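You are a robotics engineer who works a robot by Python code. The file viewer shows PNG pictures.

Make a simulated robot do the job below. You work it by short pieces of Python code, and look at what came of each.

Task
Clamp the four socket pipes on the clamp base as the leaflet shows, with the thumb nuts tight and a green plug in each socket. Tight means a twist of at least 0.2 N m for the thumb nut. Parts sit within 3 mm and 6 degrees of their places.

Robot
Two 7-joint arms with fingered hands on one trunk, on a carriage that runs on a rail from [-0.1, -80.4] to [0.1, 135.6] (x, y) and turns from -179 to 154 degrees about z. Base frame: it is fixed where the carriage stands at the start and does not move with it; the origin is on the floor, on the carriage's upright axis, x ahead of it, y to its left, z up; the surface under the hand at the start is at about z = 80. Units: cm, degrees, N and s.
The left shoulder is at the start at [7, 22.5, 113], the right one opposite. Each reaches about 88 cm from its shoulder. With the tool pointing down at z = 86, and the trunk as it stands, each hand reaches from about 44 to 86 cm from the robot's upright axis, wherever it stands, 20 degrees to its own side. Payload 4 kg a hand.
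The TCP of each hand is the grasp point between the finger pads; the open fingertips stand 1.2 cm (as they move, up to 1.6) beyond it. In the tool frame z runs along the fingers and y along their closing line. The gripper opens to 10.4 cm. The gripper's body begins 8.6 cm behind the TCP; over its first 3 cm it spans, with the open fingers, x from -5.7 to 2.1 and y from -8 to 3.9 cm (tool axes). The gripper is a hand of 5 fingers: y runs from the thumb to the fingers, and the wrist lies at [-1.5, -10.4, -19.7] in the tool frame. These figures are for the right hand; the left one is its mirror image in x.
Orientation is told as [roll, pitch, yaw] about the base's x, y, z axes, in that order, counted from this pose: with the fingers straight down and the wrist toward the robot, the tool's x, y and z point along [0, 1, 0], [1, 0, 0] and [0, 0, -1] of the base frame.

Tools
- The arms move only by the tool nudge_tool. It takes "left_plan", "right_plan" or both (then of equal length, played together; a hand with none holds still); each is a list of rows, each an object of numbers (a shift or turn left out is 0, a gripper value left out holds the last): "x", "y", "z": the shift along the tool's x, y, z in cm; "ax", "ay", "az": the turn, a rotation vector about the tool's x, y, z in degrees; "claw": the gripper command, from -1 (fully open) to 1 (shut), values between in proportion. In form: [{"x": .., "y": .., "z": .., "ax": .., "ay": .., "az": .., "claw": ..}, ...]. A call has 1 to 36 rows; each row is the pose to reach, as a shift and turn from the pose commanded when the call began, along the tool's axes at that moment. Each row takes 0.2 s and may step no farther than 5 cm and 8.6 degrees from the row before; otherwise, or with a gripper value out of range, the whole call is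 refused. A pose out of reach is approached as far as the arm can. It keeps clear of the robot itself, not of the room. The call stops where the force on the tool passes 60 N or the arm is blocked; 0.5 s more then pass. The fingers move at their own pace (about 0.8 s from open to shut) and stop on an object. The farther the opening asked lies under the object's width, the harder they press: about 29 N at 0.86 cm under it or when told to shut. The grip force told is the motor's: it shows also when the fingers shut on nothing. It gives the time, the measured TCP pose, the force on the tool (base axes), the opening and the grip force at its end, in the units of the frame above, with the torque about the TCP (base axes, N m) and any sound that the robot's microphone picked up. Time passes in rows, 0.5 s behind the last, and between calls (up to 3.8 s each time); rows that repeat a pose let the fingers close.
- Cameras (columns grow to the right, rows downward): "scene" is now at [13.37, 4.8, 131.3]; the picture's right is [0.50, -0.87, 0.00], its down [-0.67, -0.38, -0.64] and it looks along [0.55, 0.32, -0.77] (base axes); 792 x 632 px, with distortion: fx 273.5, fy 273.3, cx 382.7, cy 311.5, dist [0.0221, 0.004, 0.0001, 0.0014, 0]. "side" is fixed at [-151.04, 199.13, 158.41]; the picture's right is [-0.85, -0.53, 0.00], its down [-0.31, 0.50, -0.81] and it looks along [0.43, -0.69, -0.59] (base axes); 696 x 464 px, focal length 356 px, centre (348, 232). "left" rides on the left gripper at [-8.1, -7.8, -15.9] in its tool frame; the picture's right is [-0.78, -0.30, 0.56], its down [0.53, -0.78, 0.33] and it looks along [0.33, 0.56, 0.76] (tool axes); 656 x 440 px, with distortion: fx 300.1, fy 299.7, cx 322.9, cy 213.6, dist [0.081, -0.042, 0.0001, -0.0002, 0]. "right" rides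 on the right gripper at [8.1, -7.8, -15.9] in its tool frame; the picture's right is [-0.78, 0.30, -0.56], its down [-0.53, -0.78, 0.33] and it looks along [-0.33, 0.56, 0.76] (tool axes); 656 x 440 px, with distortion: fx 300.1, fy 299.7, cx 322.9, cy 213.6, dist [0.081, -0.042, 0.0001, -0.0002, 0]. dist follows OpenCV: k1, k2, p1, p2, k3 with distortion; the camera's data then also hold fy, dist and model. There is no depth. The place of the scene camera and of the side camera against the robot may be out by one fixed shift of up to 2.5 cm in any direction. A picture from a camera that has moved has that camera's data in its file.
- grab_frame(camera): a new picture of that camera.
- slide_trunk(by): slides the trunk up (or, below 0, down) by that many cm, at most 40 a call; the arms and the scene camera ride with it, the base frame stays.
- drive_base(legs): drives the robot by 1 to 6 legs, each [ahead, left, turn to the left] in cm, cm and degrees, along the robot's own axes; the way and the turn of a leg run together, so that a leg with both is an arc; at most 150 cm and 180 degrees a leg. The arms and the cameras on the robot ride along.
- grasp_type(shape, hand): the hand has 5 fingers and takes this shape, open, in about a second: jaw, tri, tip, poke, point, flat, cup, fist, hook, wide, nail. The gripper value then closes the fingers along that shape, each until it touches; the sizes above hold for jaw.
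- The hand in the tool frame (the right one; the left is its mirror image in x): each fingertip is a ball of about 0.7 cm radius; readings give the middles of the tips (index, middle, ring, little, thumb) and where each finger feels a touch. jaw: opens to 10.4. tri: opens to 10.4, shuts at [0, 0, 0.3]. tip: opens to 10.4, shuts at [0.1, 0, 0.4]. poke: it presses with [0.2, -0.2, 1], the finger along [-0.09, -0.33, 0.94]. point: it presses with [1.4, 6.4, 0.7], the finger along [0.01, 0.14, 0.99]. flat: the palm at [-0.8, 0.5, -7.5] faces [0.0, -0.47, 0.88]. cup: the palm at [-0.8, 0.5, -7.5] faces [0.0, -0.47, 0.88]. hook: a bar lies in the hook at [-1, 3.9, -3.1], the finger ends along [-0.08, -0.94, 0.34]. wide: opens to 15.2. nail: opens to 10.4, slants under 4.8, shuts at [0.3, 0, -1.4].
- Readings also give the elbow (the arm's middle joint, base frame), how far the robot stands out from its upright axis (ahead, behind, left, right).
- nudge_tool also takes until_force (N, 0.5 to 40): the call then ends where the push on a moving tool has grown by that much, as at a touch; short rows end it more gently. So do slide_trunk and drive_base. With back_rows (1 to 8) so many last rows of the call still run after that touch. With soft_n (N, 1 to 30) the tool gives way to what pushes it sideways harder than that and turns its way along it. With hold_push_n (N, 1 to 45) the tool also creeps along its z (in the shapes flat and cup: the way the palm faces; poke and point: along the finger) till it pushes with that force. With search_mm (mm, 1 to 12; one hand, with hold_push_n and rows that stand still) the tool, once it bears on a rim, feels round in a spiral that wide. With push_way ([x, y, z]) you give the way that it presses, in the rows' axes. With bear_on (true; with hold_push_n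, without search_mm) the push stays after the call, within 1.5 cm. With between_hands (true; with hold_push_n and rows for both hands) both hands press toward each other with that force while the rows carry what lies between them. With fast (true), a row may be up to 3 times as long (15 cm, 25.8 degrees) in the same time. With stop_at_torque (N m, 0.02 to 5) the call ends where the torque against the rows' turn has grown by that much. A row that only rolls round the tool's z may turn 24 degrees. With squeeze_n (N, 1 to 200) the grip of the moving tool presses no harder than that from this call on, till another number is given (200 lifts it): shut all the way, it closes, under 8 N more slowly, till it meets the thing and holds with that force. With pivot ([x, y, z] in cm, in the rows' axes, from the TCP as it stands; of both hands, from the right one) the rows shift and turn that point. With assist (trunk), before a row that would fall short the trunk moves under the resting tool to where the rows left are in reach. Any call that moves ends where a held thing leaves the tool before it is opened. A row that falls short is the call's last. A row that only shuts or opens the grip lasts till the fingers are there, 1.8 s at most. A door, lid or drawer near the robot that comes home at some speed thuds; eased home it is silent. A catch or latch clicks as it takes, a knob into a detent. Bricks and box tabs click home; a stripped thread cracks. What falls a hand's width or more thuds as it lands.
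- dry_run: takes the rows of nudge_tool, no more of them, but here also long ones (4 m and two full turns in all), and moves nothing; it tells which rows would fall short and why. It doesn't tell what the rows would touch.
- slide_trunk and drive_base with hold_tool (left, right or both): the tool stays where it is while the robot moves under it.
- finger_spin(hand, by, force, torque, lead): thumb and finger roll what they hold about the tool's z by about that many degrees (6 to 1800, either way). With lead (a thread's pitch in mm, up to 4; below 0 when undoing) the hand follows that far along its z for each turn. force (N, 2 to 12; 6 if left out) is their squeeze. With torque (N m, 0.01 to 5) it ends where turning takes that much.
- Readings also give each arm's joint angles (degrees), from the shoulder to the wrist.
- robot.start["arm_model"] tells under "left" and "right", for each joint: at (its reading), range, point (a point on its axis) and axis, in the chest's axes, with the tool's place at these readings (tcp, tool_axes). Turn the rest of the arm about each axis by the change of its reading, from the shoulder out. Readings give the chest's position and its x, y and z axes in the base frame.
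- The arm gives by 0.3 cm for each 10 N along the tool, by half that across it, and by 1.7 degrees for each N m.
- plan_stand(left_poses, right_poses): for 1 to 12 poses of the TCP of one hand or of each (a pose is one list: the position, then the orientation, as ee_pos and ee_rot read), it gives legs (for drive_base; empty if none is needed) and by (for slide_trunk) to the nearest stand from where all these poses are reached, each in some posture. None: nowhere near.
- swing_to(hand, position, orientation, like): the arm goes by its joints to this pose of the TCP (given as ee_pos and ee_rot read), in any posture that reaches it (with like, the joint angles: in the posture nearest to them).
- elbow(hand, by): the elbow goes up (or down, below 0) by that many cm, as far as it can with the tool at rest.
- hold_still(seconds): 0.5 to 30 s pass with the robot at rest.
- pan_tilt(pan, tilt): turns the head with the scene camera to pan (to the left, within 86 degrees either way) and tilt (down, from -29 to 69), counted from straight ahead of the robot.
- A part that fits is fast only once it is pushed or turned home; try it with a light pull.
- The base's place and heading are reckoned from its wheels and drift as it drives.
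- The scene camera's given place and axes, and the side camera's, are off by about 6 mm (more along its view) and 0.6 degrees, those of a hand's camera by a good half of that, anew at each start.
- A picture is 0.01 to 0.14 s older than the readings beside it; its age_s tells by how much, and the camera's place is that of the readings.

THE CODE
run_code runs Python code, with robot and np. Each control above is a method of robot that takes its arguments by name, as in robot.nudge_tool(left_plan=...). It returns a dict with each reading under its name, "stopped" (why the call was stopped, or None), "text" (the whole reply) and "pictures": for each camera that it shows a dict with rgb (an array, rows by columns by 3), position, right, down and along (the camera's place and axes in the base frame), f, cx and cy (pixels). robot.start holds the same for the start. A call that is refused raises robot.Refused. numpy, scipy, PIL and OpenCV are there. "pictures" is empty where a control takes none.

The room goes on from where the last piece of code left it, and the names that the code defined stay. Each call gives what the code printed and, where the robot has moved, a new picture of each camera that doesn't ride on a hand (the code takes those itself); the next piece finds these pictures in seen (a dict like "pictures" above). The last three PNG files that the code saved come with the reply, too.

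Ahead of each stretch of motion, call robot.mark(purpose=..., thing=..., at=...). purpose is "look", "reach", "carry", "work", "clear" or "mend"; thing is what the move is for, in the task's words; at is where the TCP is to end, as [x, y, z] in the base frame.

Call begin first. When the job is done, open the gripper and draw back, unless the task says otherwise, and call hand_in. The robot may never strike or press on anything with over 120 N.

Request:
begin()

```text
The code runs in /workdir/runs/start0.
clock: 0.0
left_ee_pos: [49.03, 38.83, 116.47]
left_ee_rot: [0.0, -0.1, 0.0]
left_wrist_force: [0.8, 0.6, -0.1]
left_ft_torque: [0.0, 0.02, -0.03]
left_width: 10.36
left_grip_force: 0.1
left_shape: jaw
left_fingertips: [[-0.6, 5.8, 0.3], [1.12, 5.96, 0.39], [2.73, 6.03, -0.04], [4.37, 5.69, -1.88], [-0.02, -5.87, 0.17]]
left_joint angles: [72.5, 59.3, -18.9, 105.9, 69.9, -115.2, 25.9]
left_elbow: [24.43, 51.21, 109.41]
right_ee_pos: [57.41, -7.3, 114.99]
right_ee_rot: [0.0, 0.0, 0.0]
right_wrist_force: [-0.5, 0.4, 0.1]
right_ft_torque: [0.03, -0.01, 0.02]
right_width: 10.34
right_grip_force: 0.0
right_shape: jaw
right_fingertips: [[0.63, 5.79, 0.28], [-1.01, 5.84, 0.38], [-2.85, 5.98, -0.04], [-4.32, 5.67, -1.86], [0.04, -5.83, 0.24]]
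right_joint angles: [101.4, 25.9, -66.9, 95.1, -112.3, 102.4, -117.9]
right_elbow: [37.64, -35.76, 119.88]
trunk travel left (down, up): [-62.5, 31.5]
robot x, y, heading: [0.2, -0.1, 0.1]
stands out: [65.0, 22.8, 157.6, 102.4]
chest position: [-0.13, -0.05, 112.97]
chest axes: [[1.0, 0.0, 0.0], [0.0, 1.0, 0.0], [0.0, 0.0, 1.0]]
head pan, tilt: [29.9, 50.3]
at 0 s; pictures: scene, side
```

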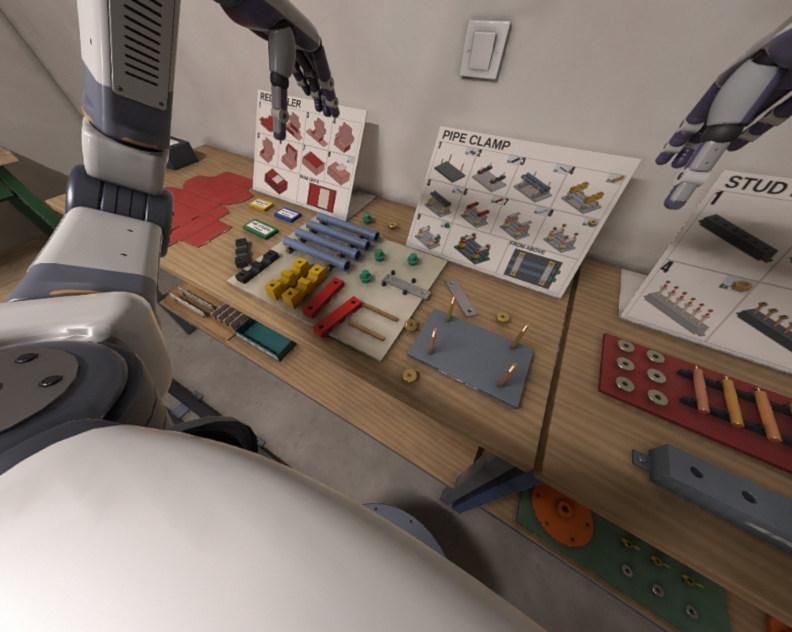

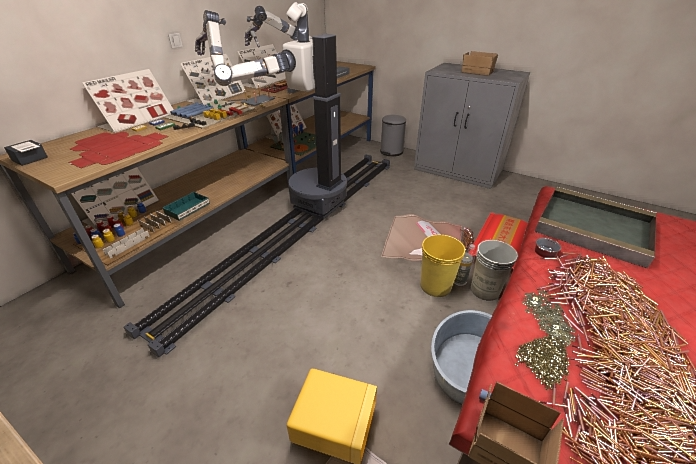

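```python
import numpy as np, cv2
from PIL import Image
print(robot.start.keys())
pics={}
for c in ['scene','left','right']:
    r=robot.grab_frame(camera=c)
    print(r.keys() if c=='scene' else '', r['pictures'].keys())
    p=r['pictures'][c]; pics[c]=p
    print({k:v for k,v in p.items() if k!='rgb'})
def save(name,img,crop=None,s=1):
    im=Image.fromarray(img)
    if crop: im=im.crop(crop)
    if s!=1: im=im.resize((int(im.width*s),int(im.height*s)),Image.LANCZOS)
    im.save(name)
save('a.png',pics['scene']['rgb'],(390,110,660,310),5)
save('b.png',pics['left']['rgb'],None,2)
save('c.png',pics['right']['rgb'],None,2)
print(robot.start['arm_model'])
```

```text
dict_keys(['stopped', 'text', 'clock', 'left_ee_pos', 'left_ee_rot', 'left_wrist_force', 'left_ft_torque', 'left_width', 'left_grip_force', 'left_shape', 'left_fingertips', 'left_joint angles', 'left_elbow', 'right_ee_pos', 'right_ee_rot', 'right_wrist_force', 'right_ft_torque', 'right_width', 'right_grip_force', 'right_shape', 'right_fingertips', 'right_joint angles', 'right_elbow', 'trunk travel left (down, up)', 'robot x, y, heading', 'stands out', 'chest position', 'chest axes', 'head pan, tilt', 'pictures', 'arm_model'])
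dict_keys(['stopped', 'text', 'taken', 'pictures']) dict_keys(['scene'])
{'position': array([ 13.37,   4.8 , 131.3 ]), 'right': array([ 0.498 , -0.8672,  0.    ]), 'down': array([-0.6669, -0.383 , -0.6391]), 'along': array([ 0.5542,  0.3183, -0.7691]), 'f': 273.5, 'cx': 382.7, 'cy': 311.5, 'fy': 273.3, 'dist': array([0.0221, 0.004 , 0.0001, 0.0014, 0.    ]), 'model': 'radial', 'age_s': 0.015}
 dict_keys(['left'])
{'position': array([ 41.28,  30.63, 132.37]), 'right': array([-0.2948, -0.7767, -0.5565]), 'down': array([-0.778 ,  0.5333, -0.3322]), 'along': array([ 0.5548,  0.335 , -0.7615]), 'f': 300.1, 'cx': 322.9, 'cy': 213.6, 'fy': 299.7, 'dist': array([ 0.081 , -0.042 ,  0.0001, -0.0002,  0.    ]), 'model': 'radial', 'age_s': 0.033}
 dict_keys(['right'])
{'position': array([ 49.57,   0.77, 130.87]), 'right': array([ 0.295 , -0.7764,  0.5569]), 'down': array([-0.7769, -0.5342, -0.3332]), 'along': array([ 0.5562, -0.3343, -0.7608]), 'f': 300.1, 'cx': 322.9, 'cy': 213.6, 'fy': 299.7, 'dist': array([ 0.081 , -0.042 ,  0.0001, -0.0002,  0.    ]), 'model': 'radial', 'age_s': 0.048}
{'left': {'at': [72.54, 59.3, -18.91, 105.93, 69.93, -115.15, 25.89], 'range': [[-66.0, 170.0], [-23.0, 147.0], [-147.0, 147.0], [2.0, 144.0], [-164.0, 164.0], [-115.0, 115.0], [-172.0, 172.0]], 'point': [[7.0, 15.5, 0.0], [7.0, 22.5, 0.0], [11.96, 31.27, -1.56], [24.65, 51.4, -3.57], [29.94, 48.92, 5.08], [38.53, 40.32, 23.13], [41.84, 40.33, 18.74]], 'axis': [[0.0, -1.0, 0.0], [0.2999, 0.0, 0.954], [-0.487, -0.8599, 0.1531], [0.6788, -0.4829, -0.5531], [-0.3948, 0.3951, -0.8295], [-0.3485, -0.8997, -0.2627], [-0.6017, -0.0001, 0.7987]], 'slides': [False, False, False, False, False, False, False], 'tcp': [48.97, 38.83, 3.4], 'tool_axes': [[-0.0003, 1.0, -0.0001], [1.0, 0.0003, -0.0002], [-0.0002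, -0.0001, -1.0]]}, 'right': {'at': [101.4, 25.88, -66.86, 95.13, -112.33, 102.41, -117.91], 'range': [[-66.0, 170.0], [-23.0, 147.0], [-147.0, 147.0], [2.0, 144.0], [-164.0, 164.0], [-115.0, 115.0], [-172.0, 172.0]], 'point': [[7.0, -15.5, 0.0], [7.0, -22.5, 0.0], [15.99, -26.95, 1.81], [37.62, -35.68, 6.97], [41.84, -27.57, 11.99], [46.97, -8.79, 21.71], [50.28, -8.79, 17.32]], 'axis': [[0.0, -1.0, 0.0], [0.1976, 0.0, -0.9803], [0.882, -0.4364, 0.1778], [-0.3499, -0.3536, 0.8675], [0.2357, 0.863, 0.4468], [-0.7058, 0.468, -0.5318], [0.6018, 0.0001, -0.7986]], 'slides': [False, False, False, False, False, False, False], 'tcp': [57.41, -7.29, 1.98], 'tool_axes': [[-0.0002, 1.0, 0.0001], [1.0, 0.0002, 0.0], [0.0, 0.0001, -1.0]]}}
at 0 s; pictures: a.png, b.png, c.png
```

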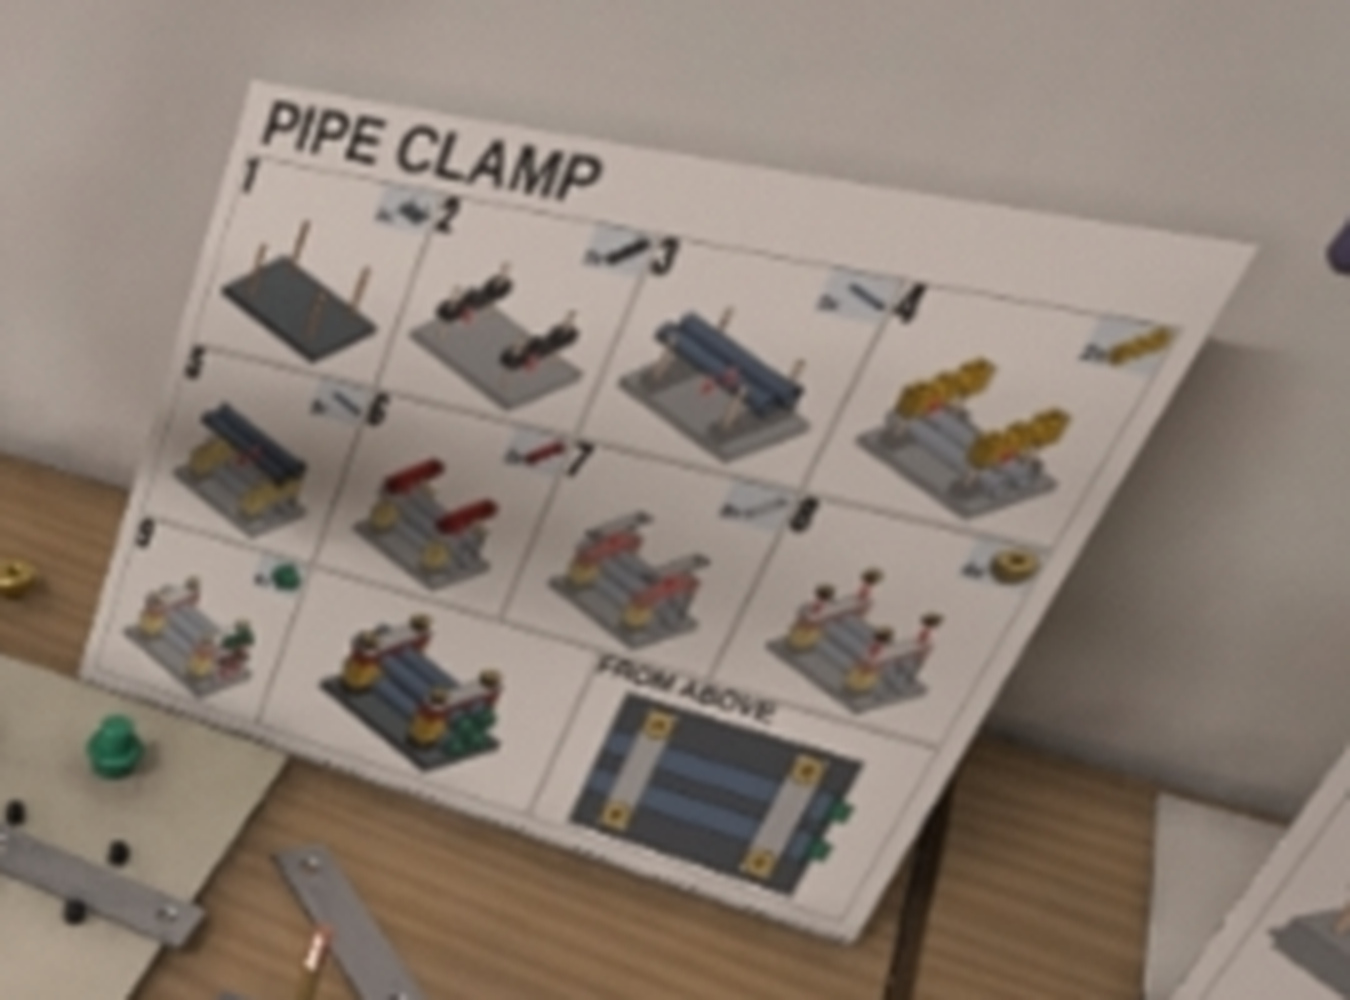

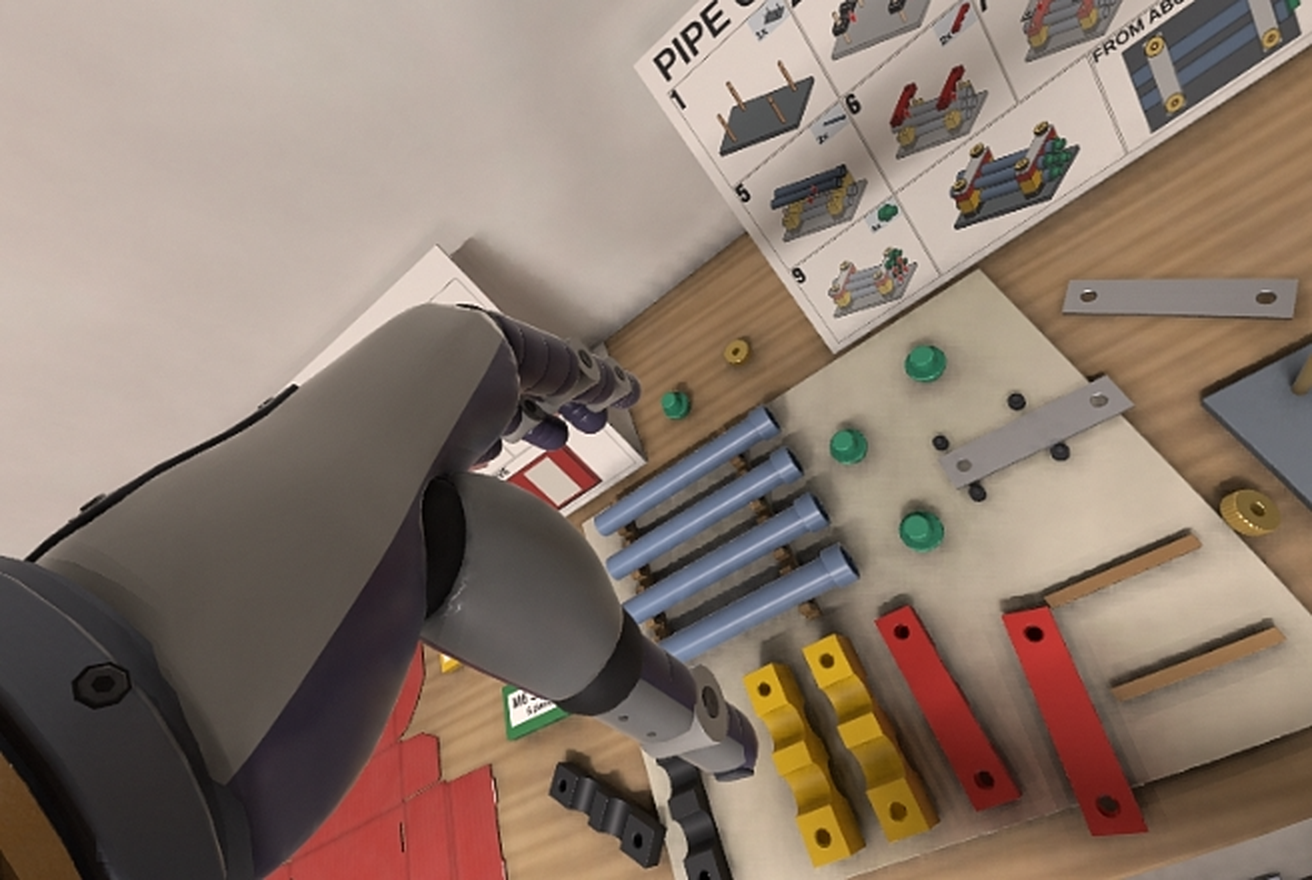

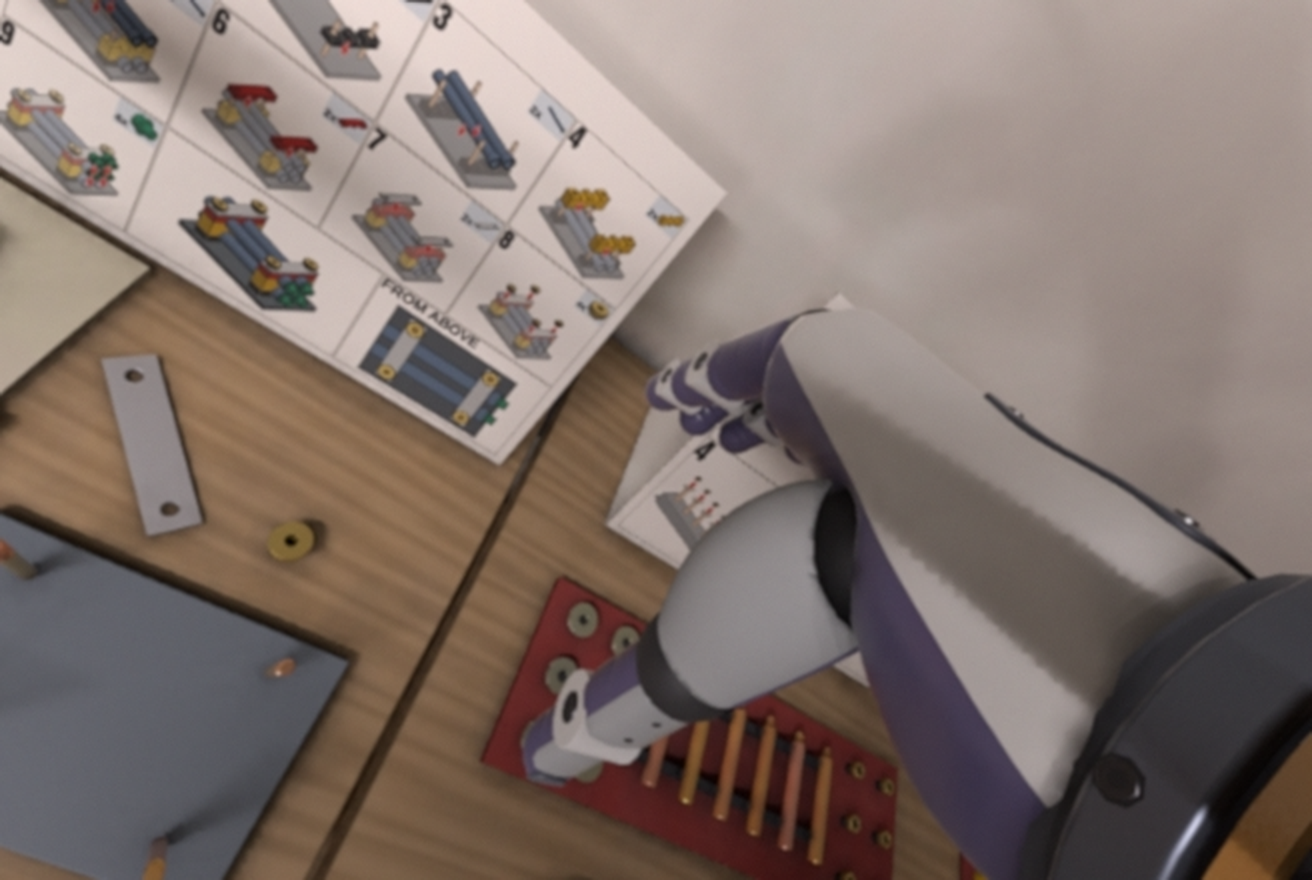

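```python
def grab(c,n=6):
    acc=None
    for i in range(n):
        p=robot.grab_frame(camera=c)['pictures'][c]
        acc=p['rgb'].astype(float) if acc is None else acc+p['rgb']
    p=dict(p); p['rgb']=np.clip(acc/n+0.5,0,255).astype(np.uint8)
    return p
def Kd(p):
    K=np.array([[p['f'],0,p['cx']],[0,p.get('fy',p['f']),p['cy']],[0,0,1.]])
    return K,np.array(p.get('dist',np.zeros(5)),float)
def Rc(p):
    R=np.array([p['right'],p['down'],p['along']],float)
    u,s,vt=np.linalg.svd(R); return u@vt
def proj(p,X):
    X=np.atleast_2d(np.array(X,float)); K,d=Kd(p)
    Xc=(X-np.array(p['position']))@Rc(p).T
    x=Xc[:,0]/Xc[:,2]; y=Xc[:,1]/Xc[:,2]; r2=x*x+y*y
    k=1+d[0]*r2+d[1]*r2*r2+d[4]*r2**3
    xd=x*k+2*d[2]*x*y+d[3]*(r2+2*x*x); yd=y*k+d[2]*(r2+2*y*y)+2*d[3]*x*y
    return np.stack([K[0,0]*xd+K[0,2],K[1,1]*yd+K[1,2]],1)
def ray(p,uv):
    K,d=Kd(p)
    n=cv2.undistortPointsIter(np.array(uv,float).reshape(-1,1,2),K,d,None,None,(3,50,1e-9)).reshape(-1,2)
    v=np.c_[n,np.ones(len(n))]@Rc(p)
    return v/np.linalg.norm(v,axis=1,keepdims=True)
def onz(p,uv,z):
    v=ray(p,uv); o=np.array(p['position']); t=(np.array(z)-o[2])/v[:,2]
    return o+v*t[:,None]
def tri(obs):
    A=np.zeros((3,3));b=np.zeros(3);L=[]
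    for p,uv in obs:
        v=ray(p,uv)[0];M=np.eye(3)-np.outer(v,v);A+=M;b+=M@np.array(p['position']);L.append((M,np.array(p['position'])))
    X=np.linalg.solve(A,b)
    return X,[round(float(np.linalg.norm(M@(X-o))),2) for M,o in L]
def ortho(p,x0,x1,y0,y1,z,s=20,grid=True):
    # up = +x, left = +y
    H=int((x1-x0)*s);W=int((y1-y0)*s)
    xs=x1-(np.arange(H)+.5)/s; ys=y1-(np.arange(W)+.5)/s
    X,Y=np.meshgrid(xs,ys,indexing='ij')
    uv=proj(p,np.c_[X.ravel(),Y.ravel(),np.full(X.size,z)]).reshape(H,W,2).astype(np.float32)
    im=cv2.remap(p['rgb'],uv[...,0],uv[...,1],cv2.INTER_CUBIC)
    if grid:
        st=5 if grid is True else grid
        for x in np.arange(np.ceil(x0/st)*st,x1,st):
            r=int((x1-x)*s); cv2.putText(im,'%g'%x,(2,r-2),0,0.45,(255,255,0),1)
            for y in np.arange(np.ceil(y0/st)*st,y1,st):
                cc=int((y1-y)*s); cv2.drawMarker(im,(cc,r),(255,255,0),cv2.MARKER_CROSS,7,1)
        for y in np.arange(np.ceil(y0/st)*st,y1,st):
            cv2.putText(im,'%g'%y,(int((y1-y)*s)+2,12),0,0.45,(255,255,0),1)
    return im
S0=grab('scene',12);L0=grab('left',12);R0=grab('right',12)
save('a.png',S0['rgb'],(215,190,555,420),4.5)
save('b.png',ortho(S0,35,90,-15,70,80,18))
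save('c.png',L0['rgb'],(340,0,656,190),5)
```

```text
at 0 s; pictures: a.png, b.png, c.png
```

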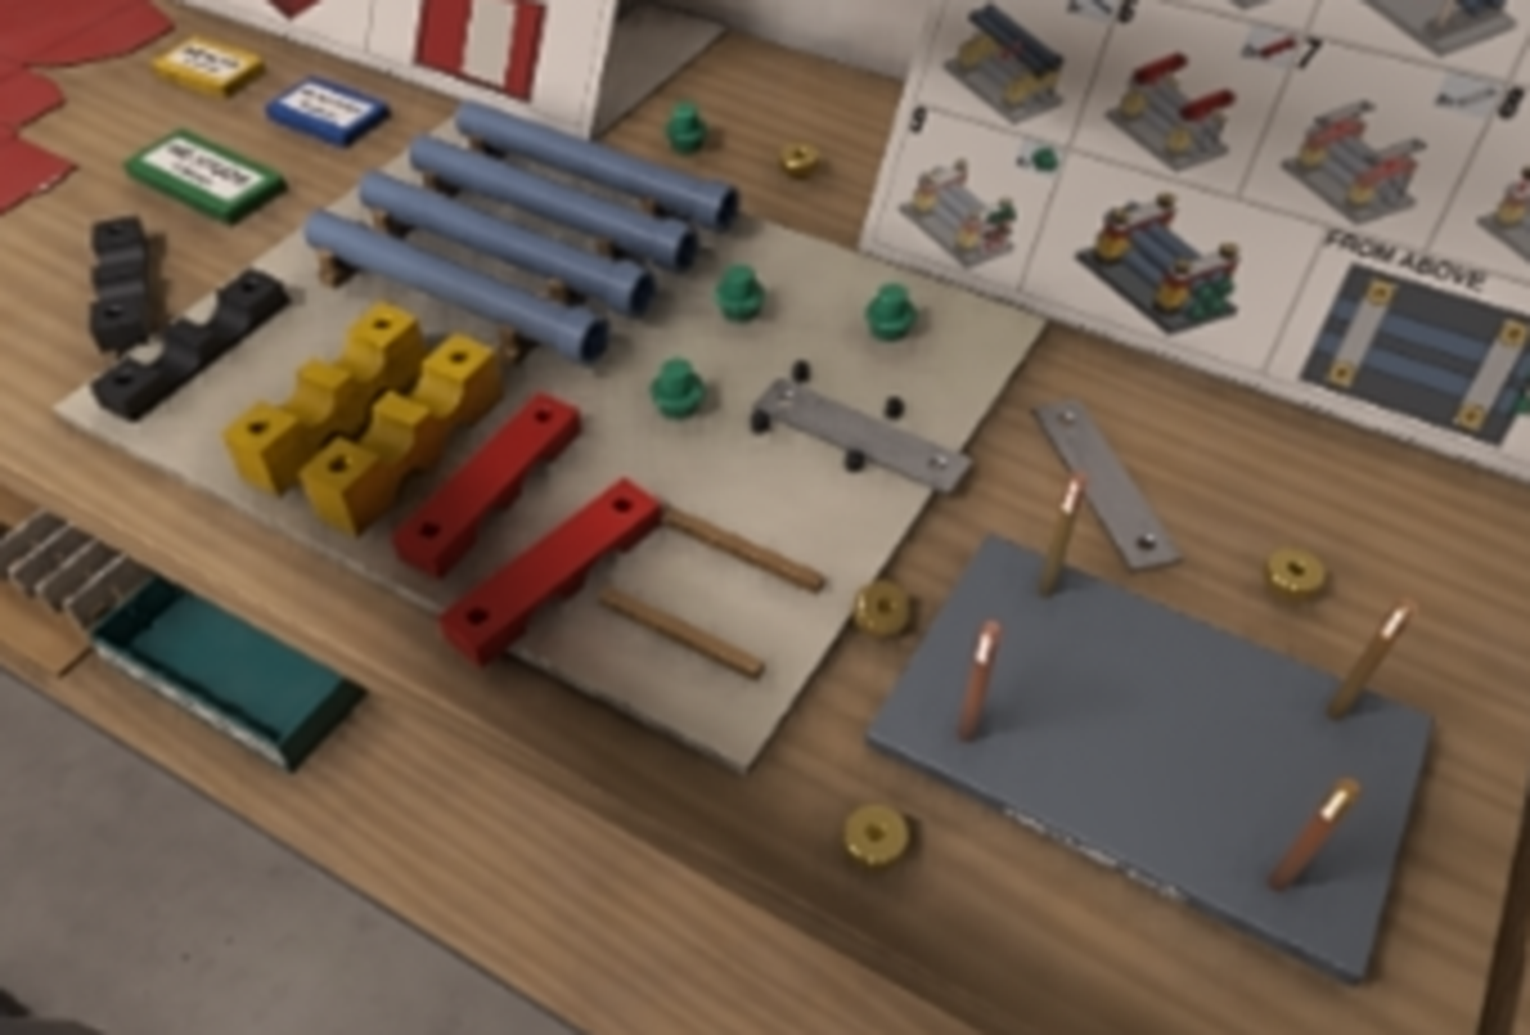

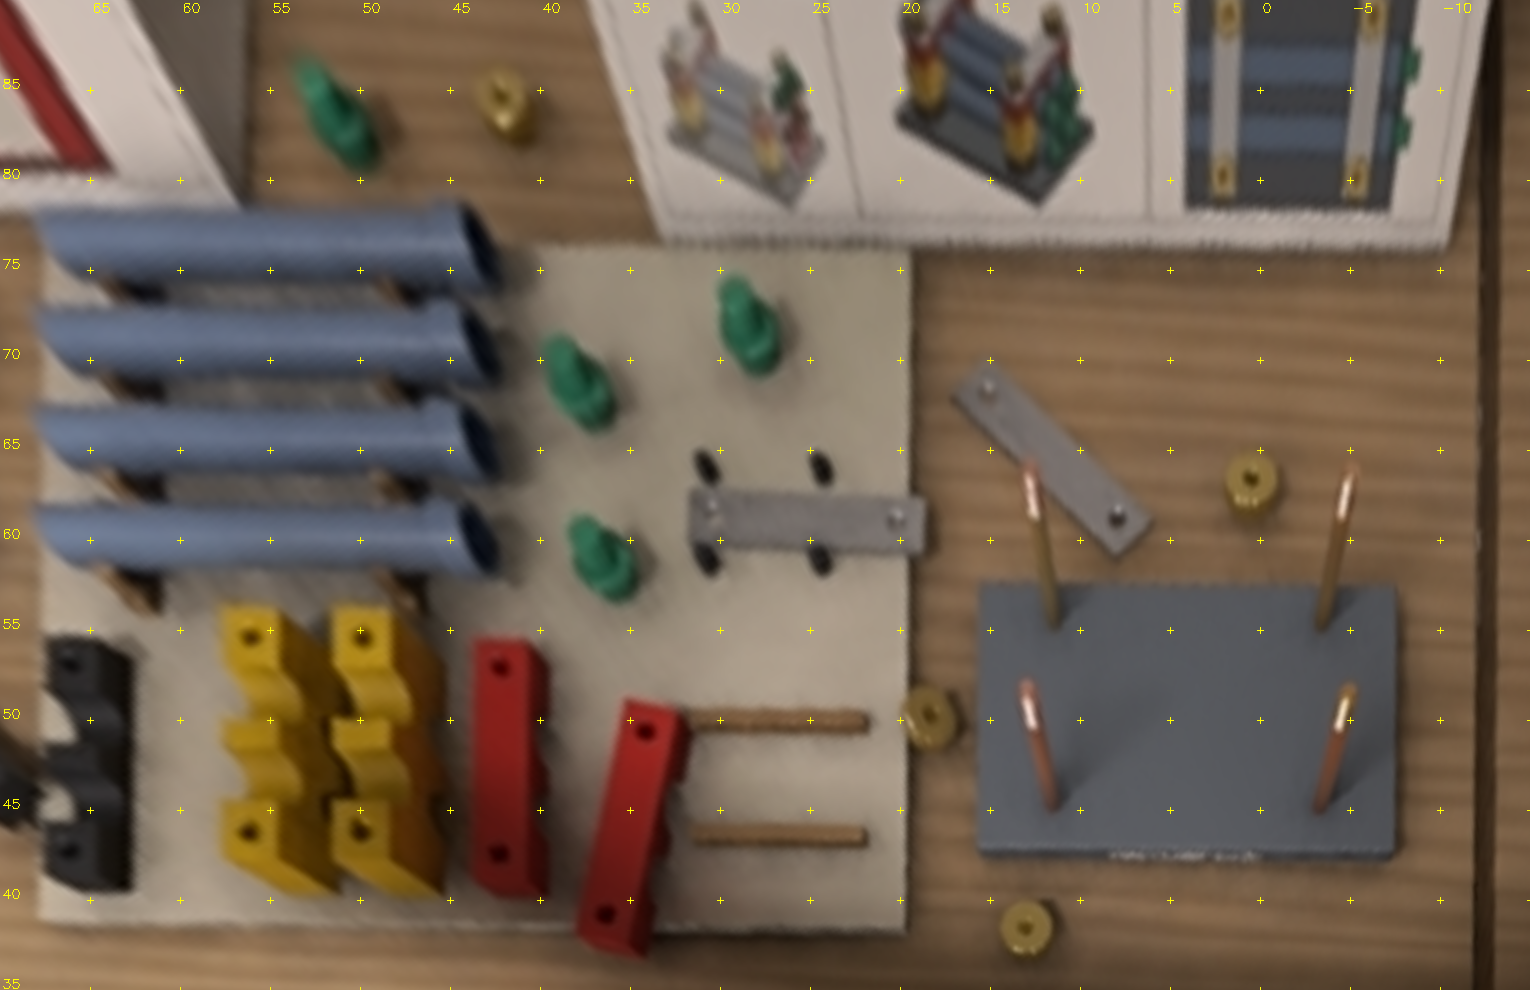

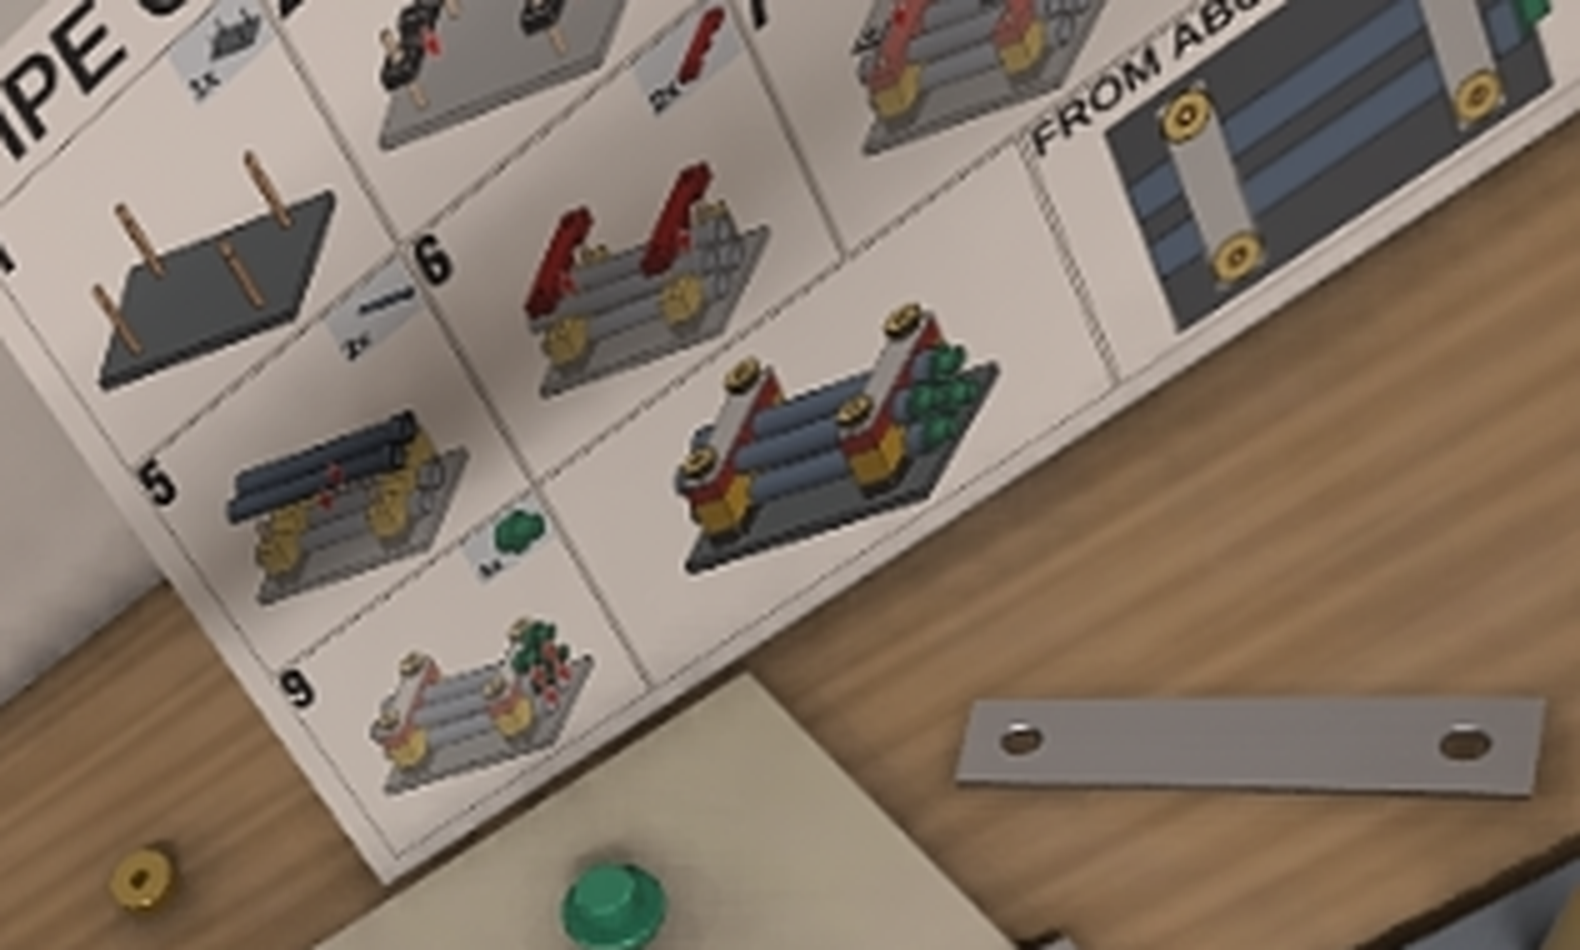

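```python
save('a.png',L0['rgb'],(260,150,520,440),5)
save('b.png',ortho(L0,35,90,0,80,80,19))
save('c.png',R0['rgb'],(0,0,370,240),4)
```

```text
at 0 s; pictures: a.png, b.png, c.png
```

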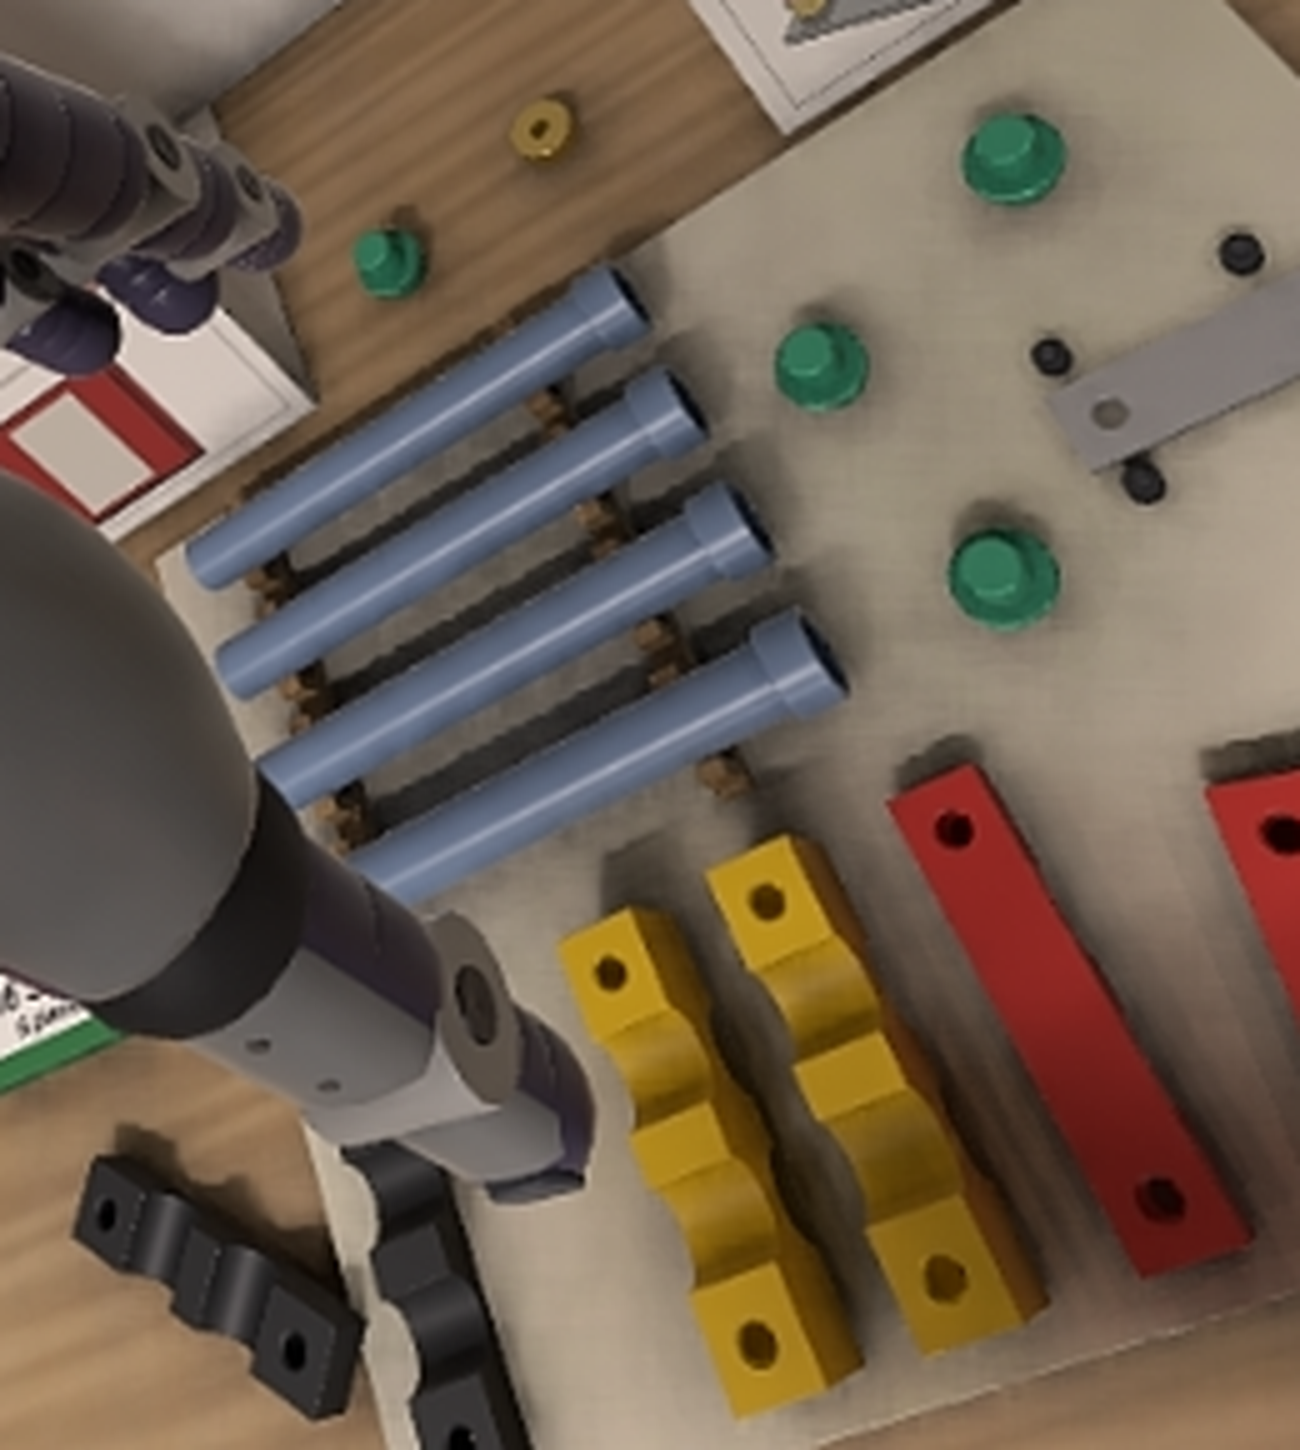

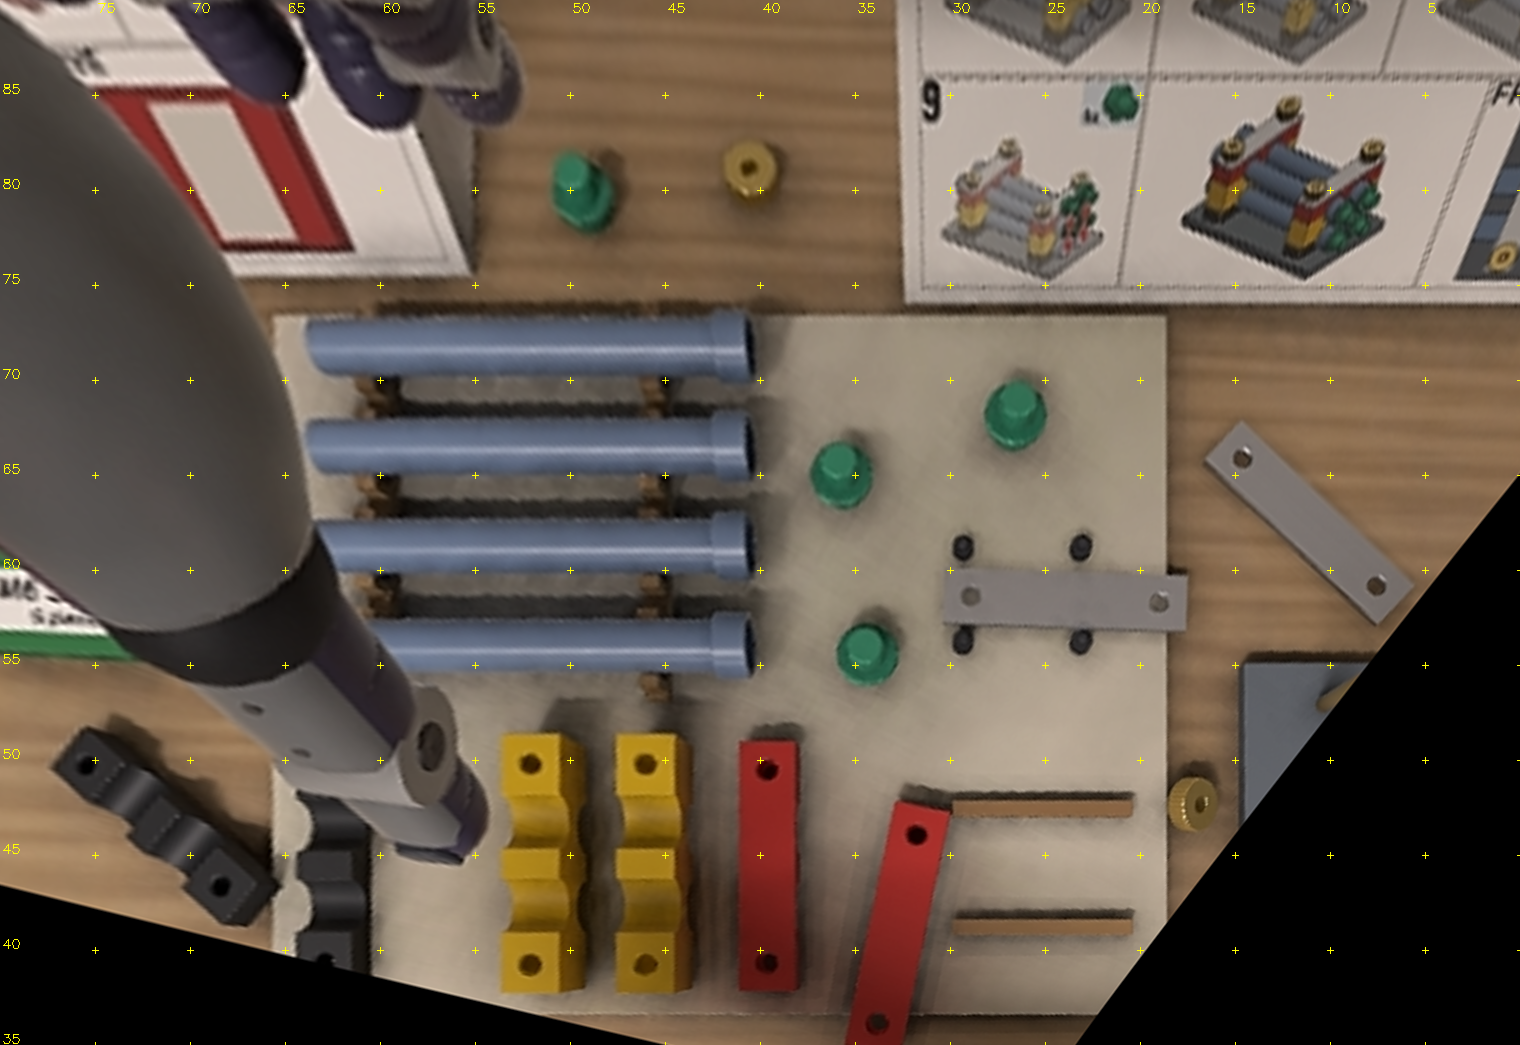

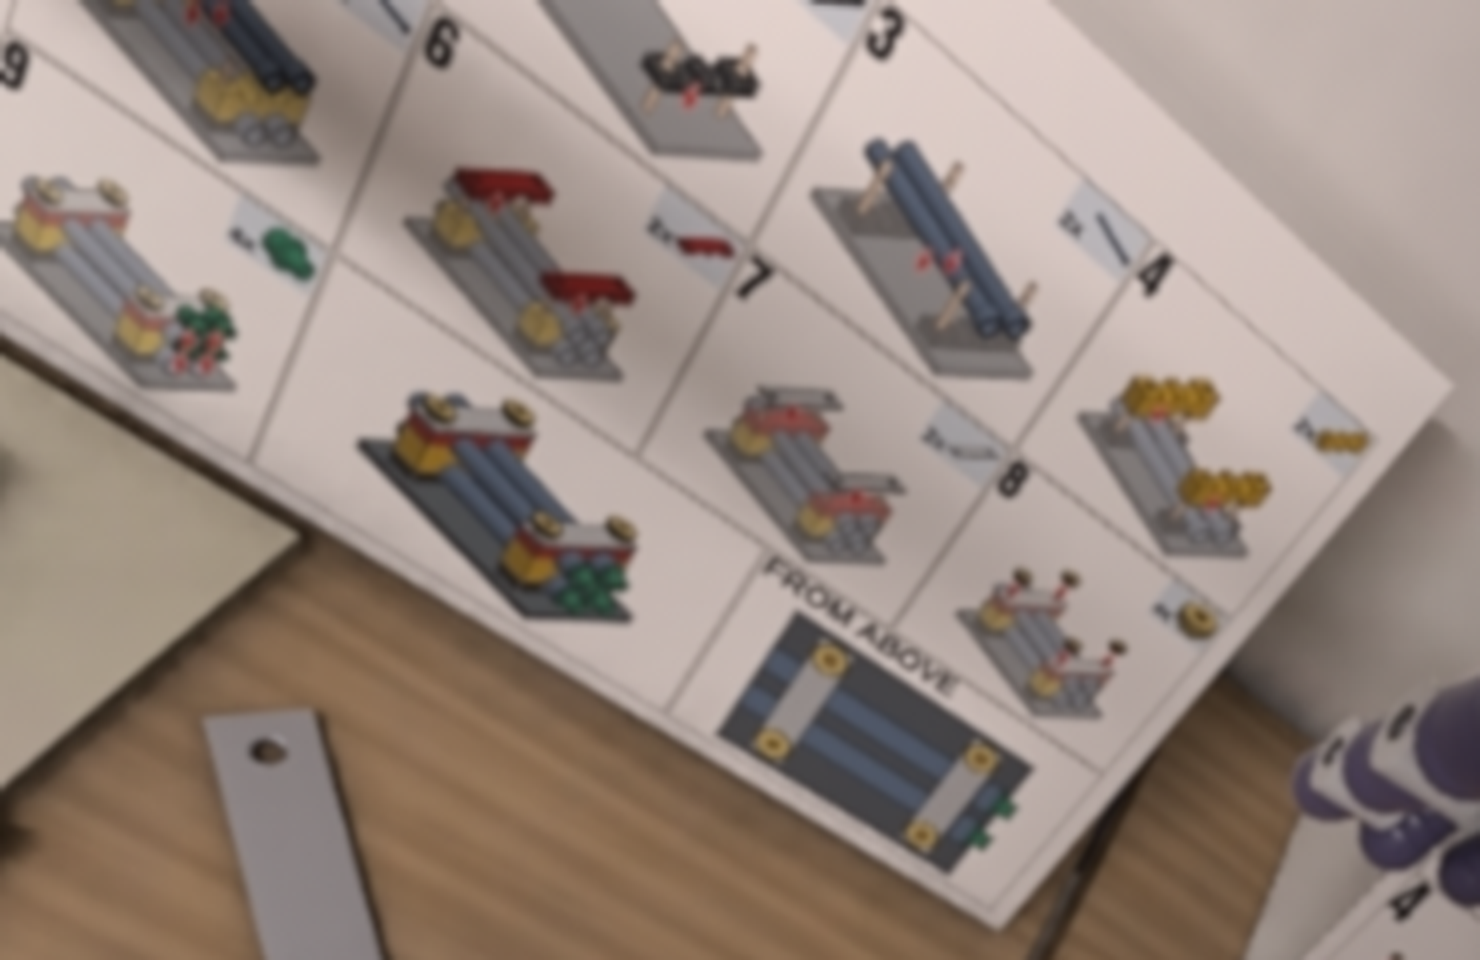

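```python
def gcrop(p,box,s,step=10,pts=None,gamma=1.0):
    img=p['rgb'] if isinstance(p,dict) else p
    x0,y0,x1,y1=box
    W=int((x1-x0)*s);H=int((y1-y0)*s)
    # output pixel (c,r) <-> source x0+c/s, y0+r/s
    M=np.array([[1/s,0,x0],[0,1/s,y0]],float)
    im=cv2.warpAffine(img,M,(W,H),flags=cv2.INTER_CUBIC|cv2.WARP_INVERSE_MAP)
    if gamma!=1: im=(255*(im/255.)**gamma).astype(np.uint8)
    if step:
        for x in range(int(np.ceil(x0/step))*step,int(x1),step):
            c=int(round((x-x0)*s)); cv2.line(im,(c,0),(c,6),(255,255,0),1); cv2.putText(im,str(x),(c-10,18),0,0.38,(255,255,0),1)
        for y in range(int(np.ceil(y0/step))*step,int(y1),step):
            r=int(round((y-y0)*s)); cv2.line(im,(0,r),(6,r),(255,255,0),1); cv2.putText(im,str(y),(8,r+4),0,0.38,(255,255,0),1)
    if pts is not None:
        for u,v in pts:
            cv2.drawMarker(im,(int(round((u-x0)*s)),int(round((v-y0)*s))),(0,255,255),cv2.MARKER_CROSS,9,1)
    return im
save('a.png',gcrop(S0,(300,210,550,410),6))
save('b.png',gcrop(L0,(400,120,656,430),4))
save('c.png',gcrop(R0,(0,120,300,440),4))
```

```text
at 0 s; pictures: a.png, b.png, c.png
```

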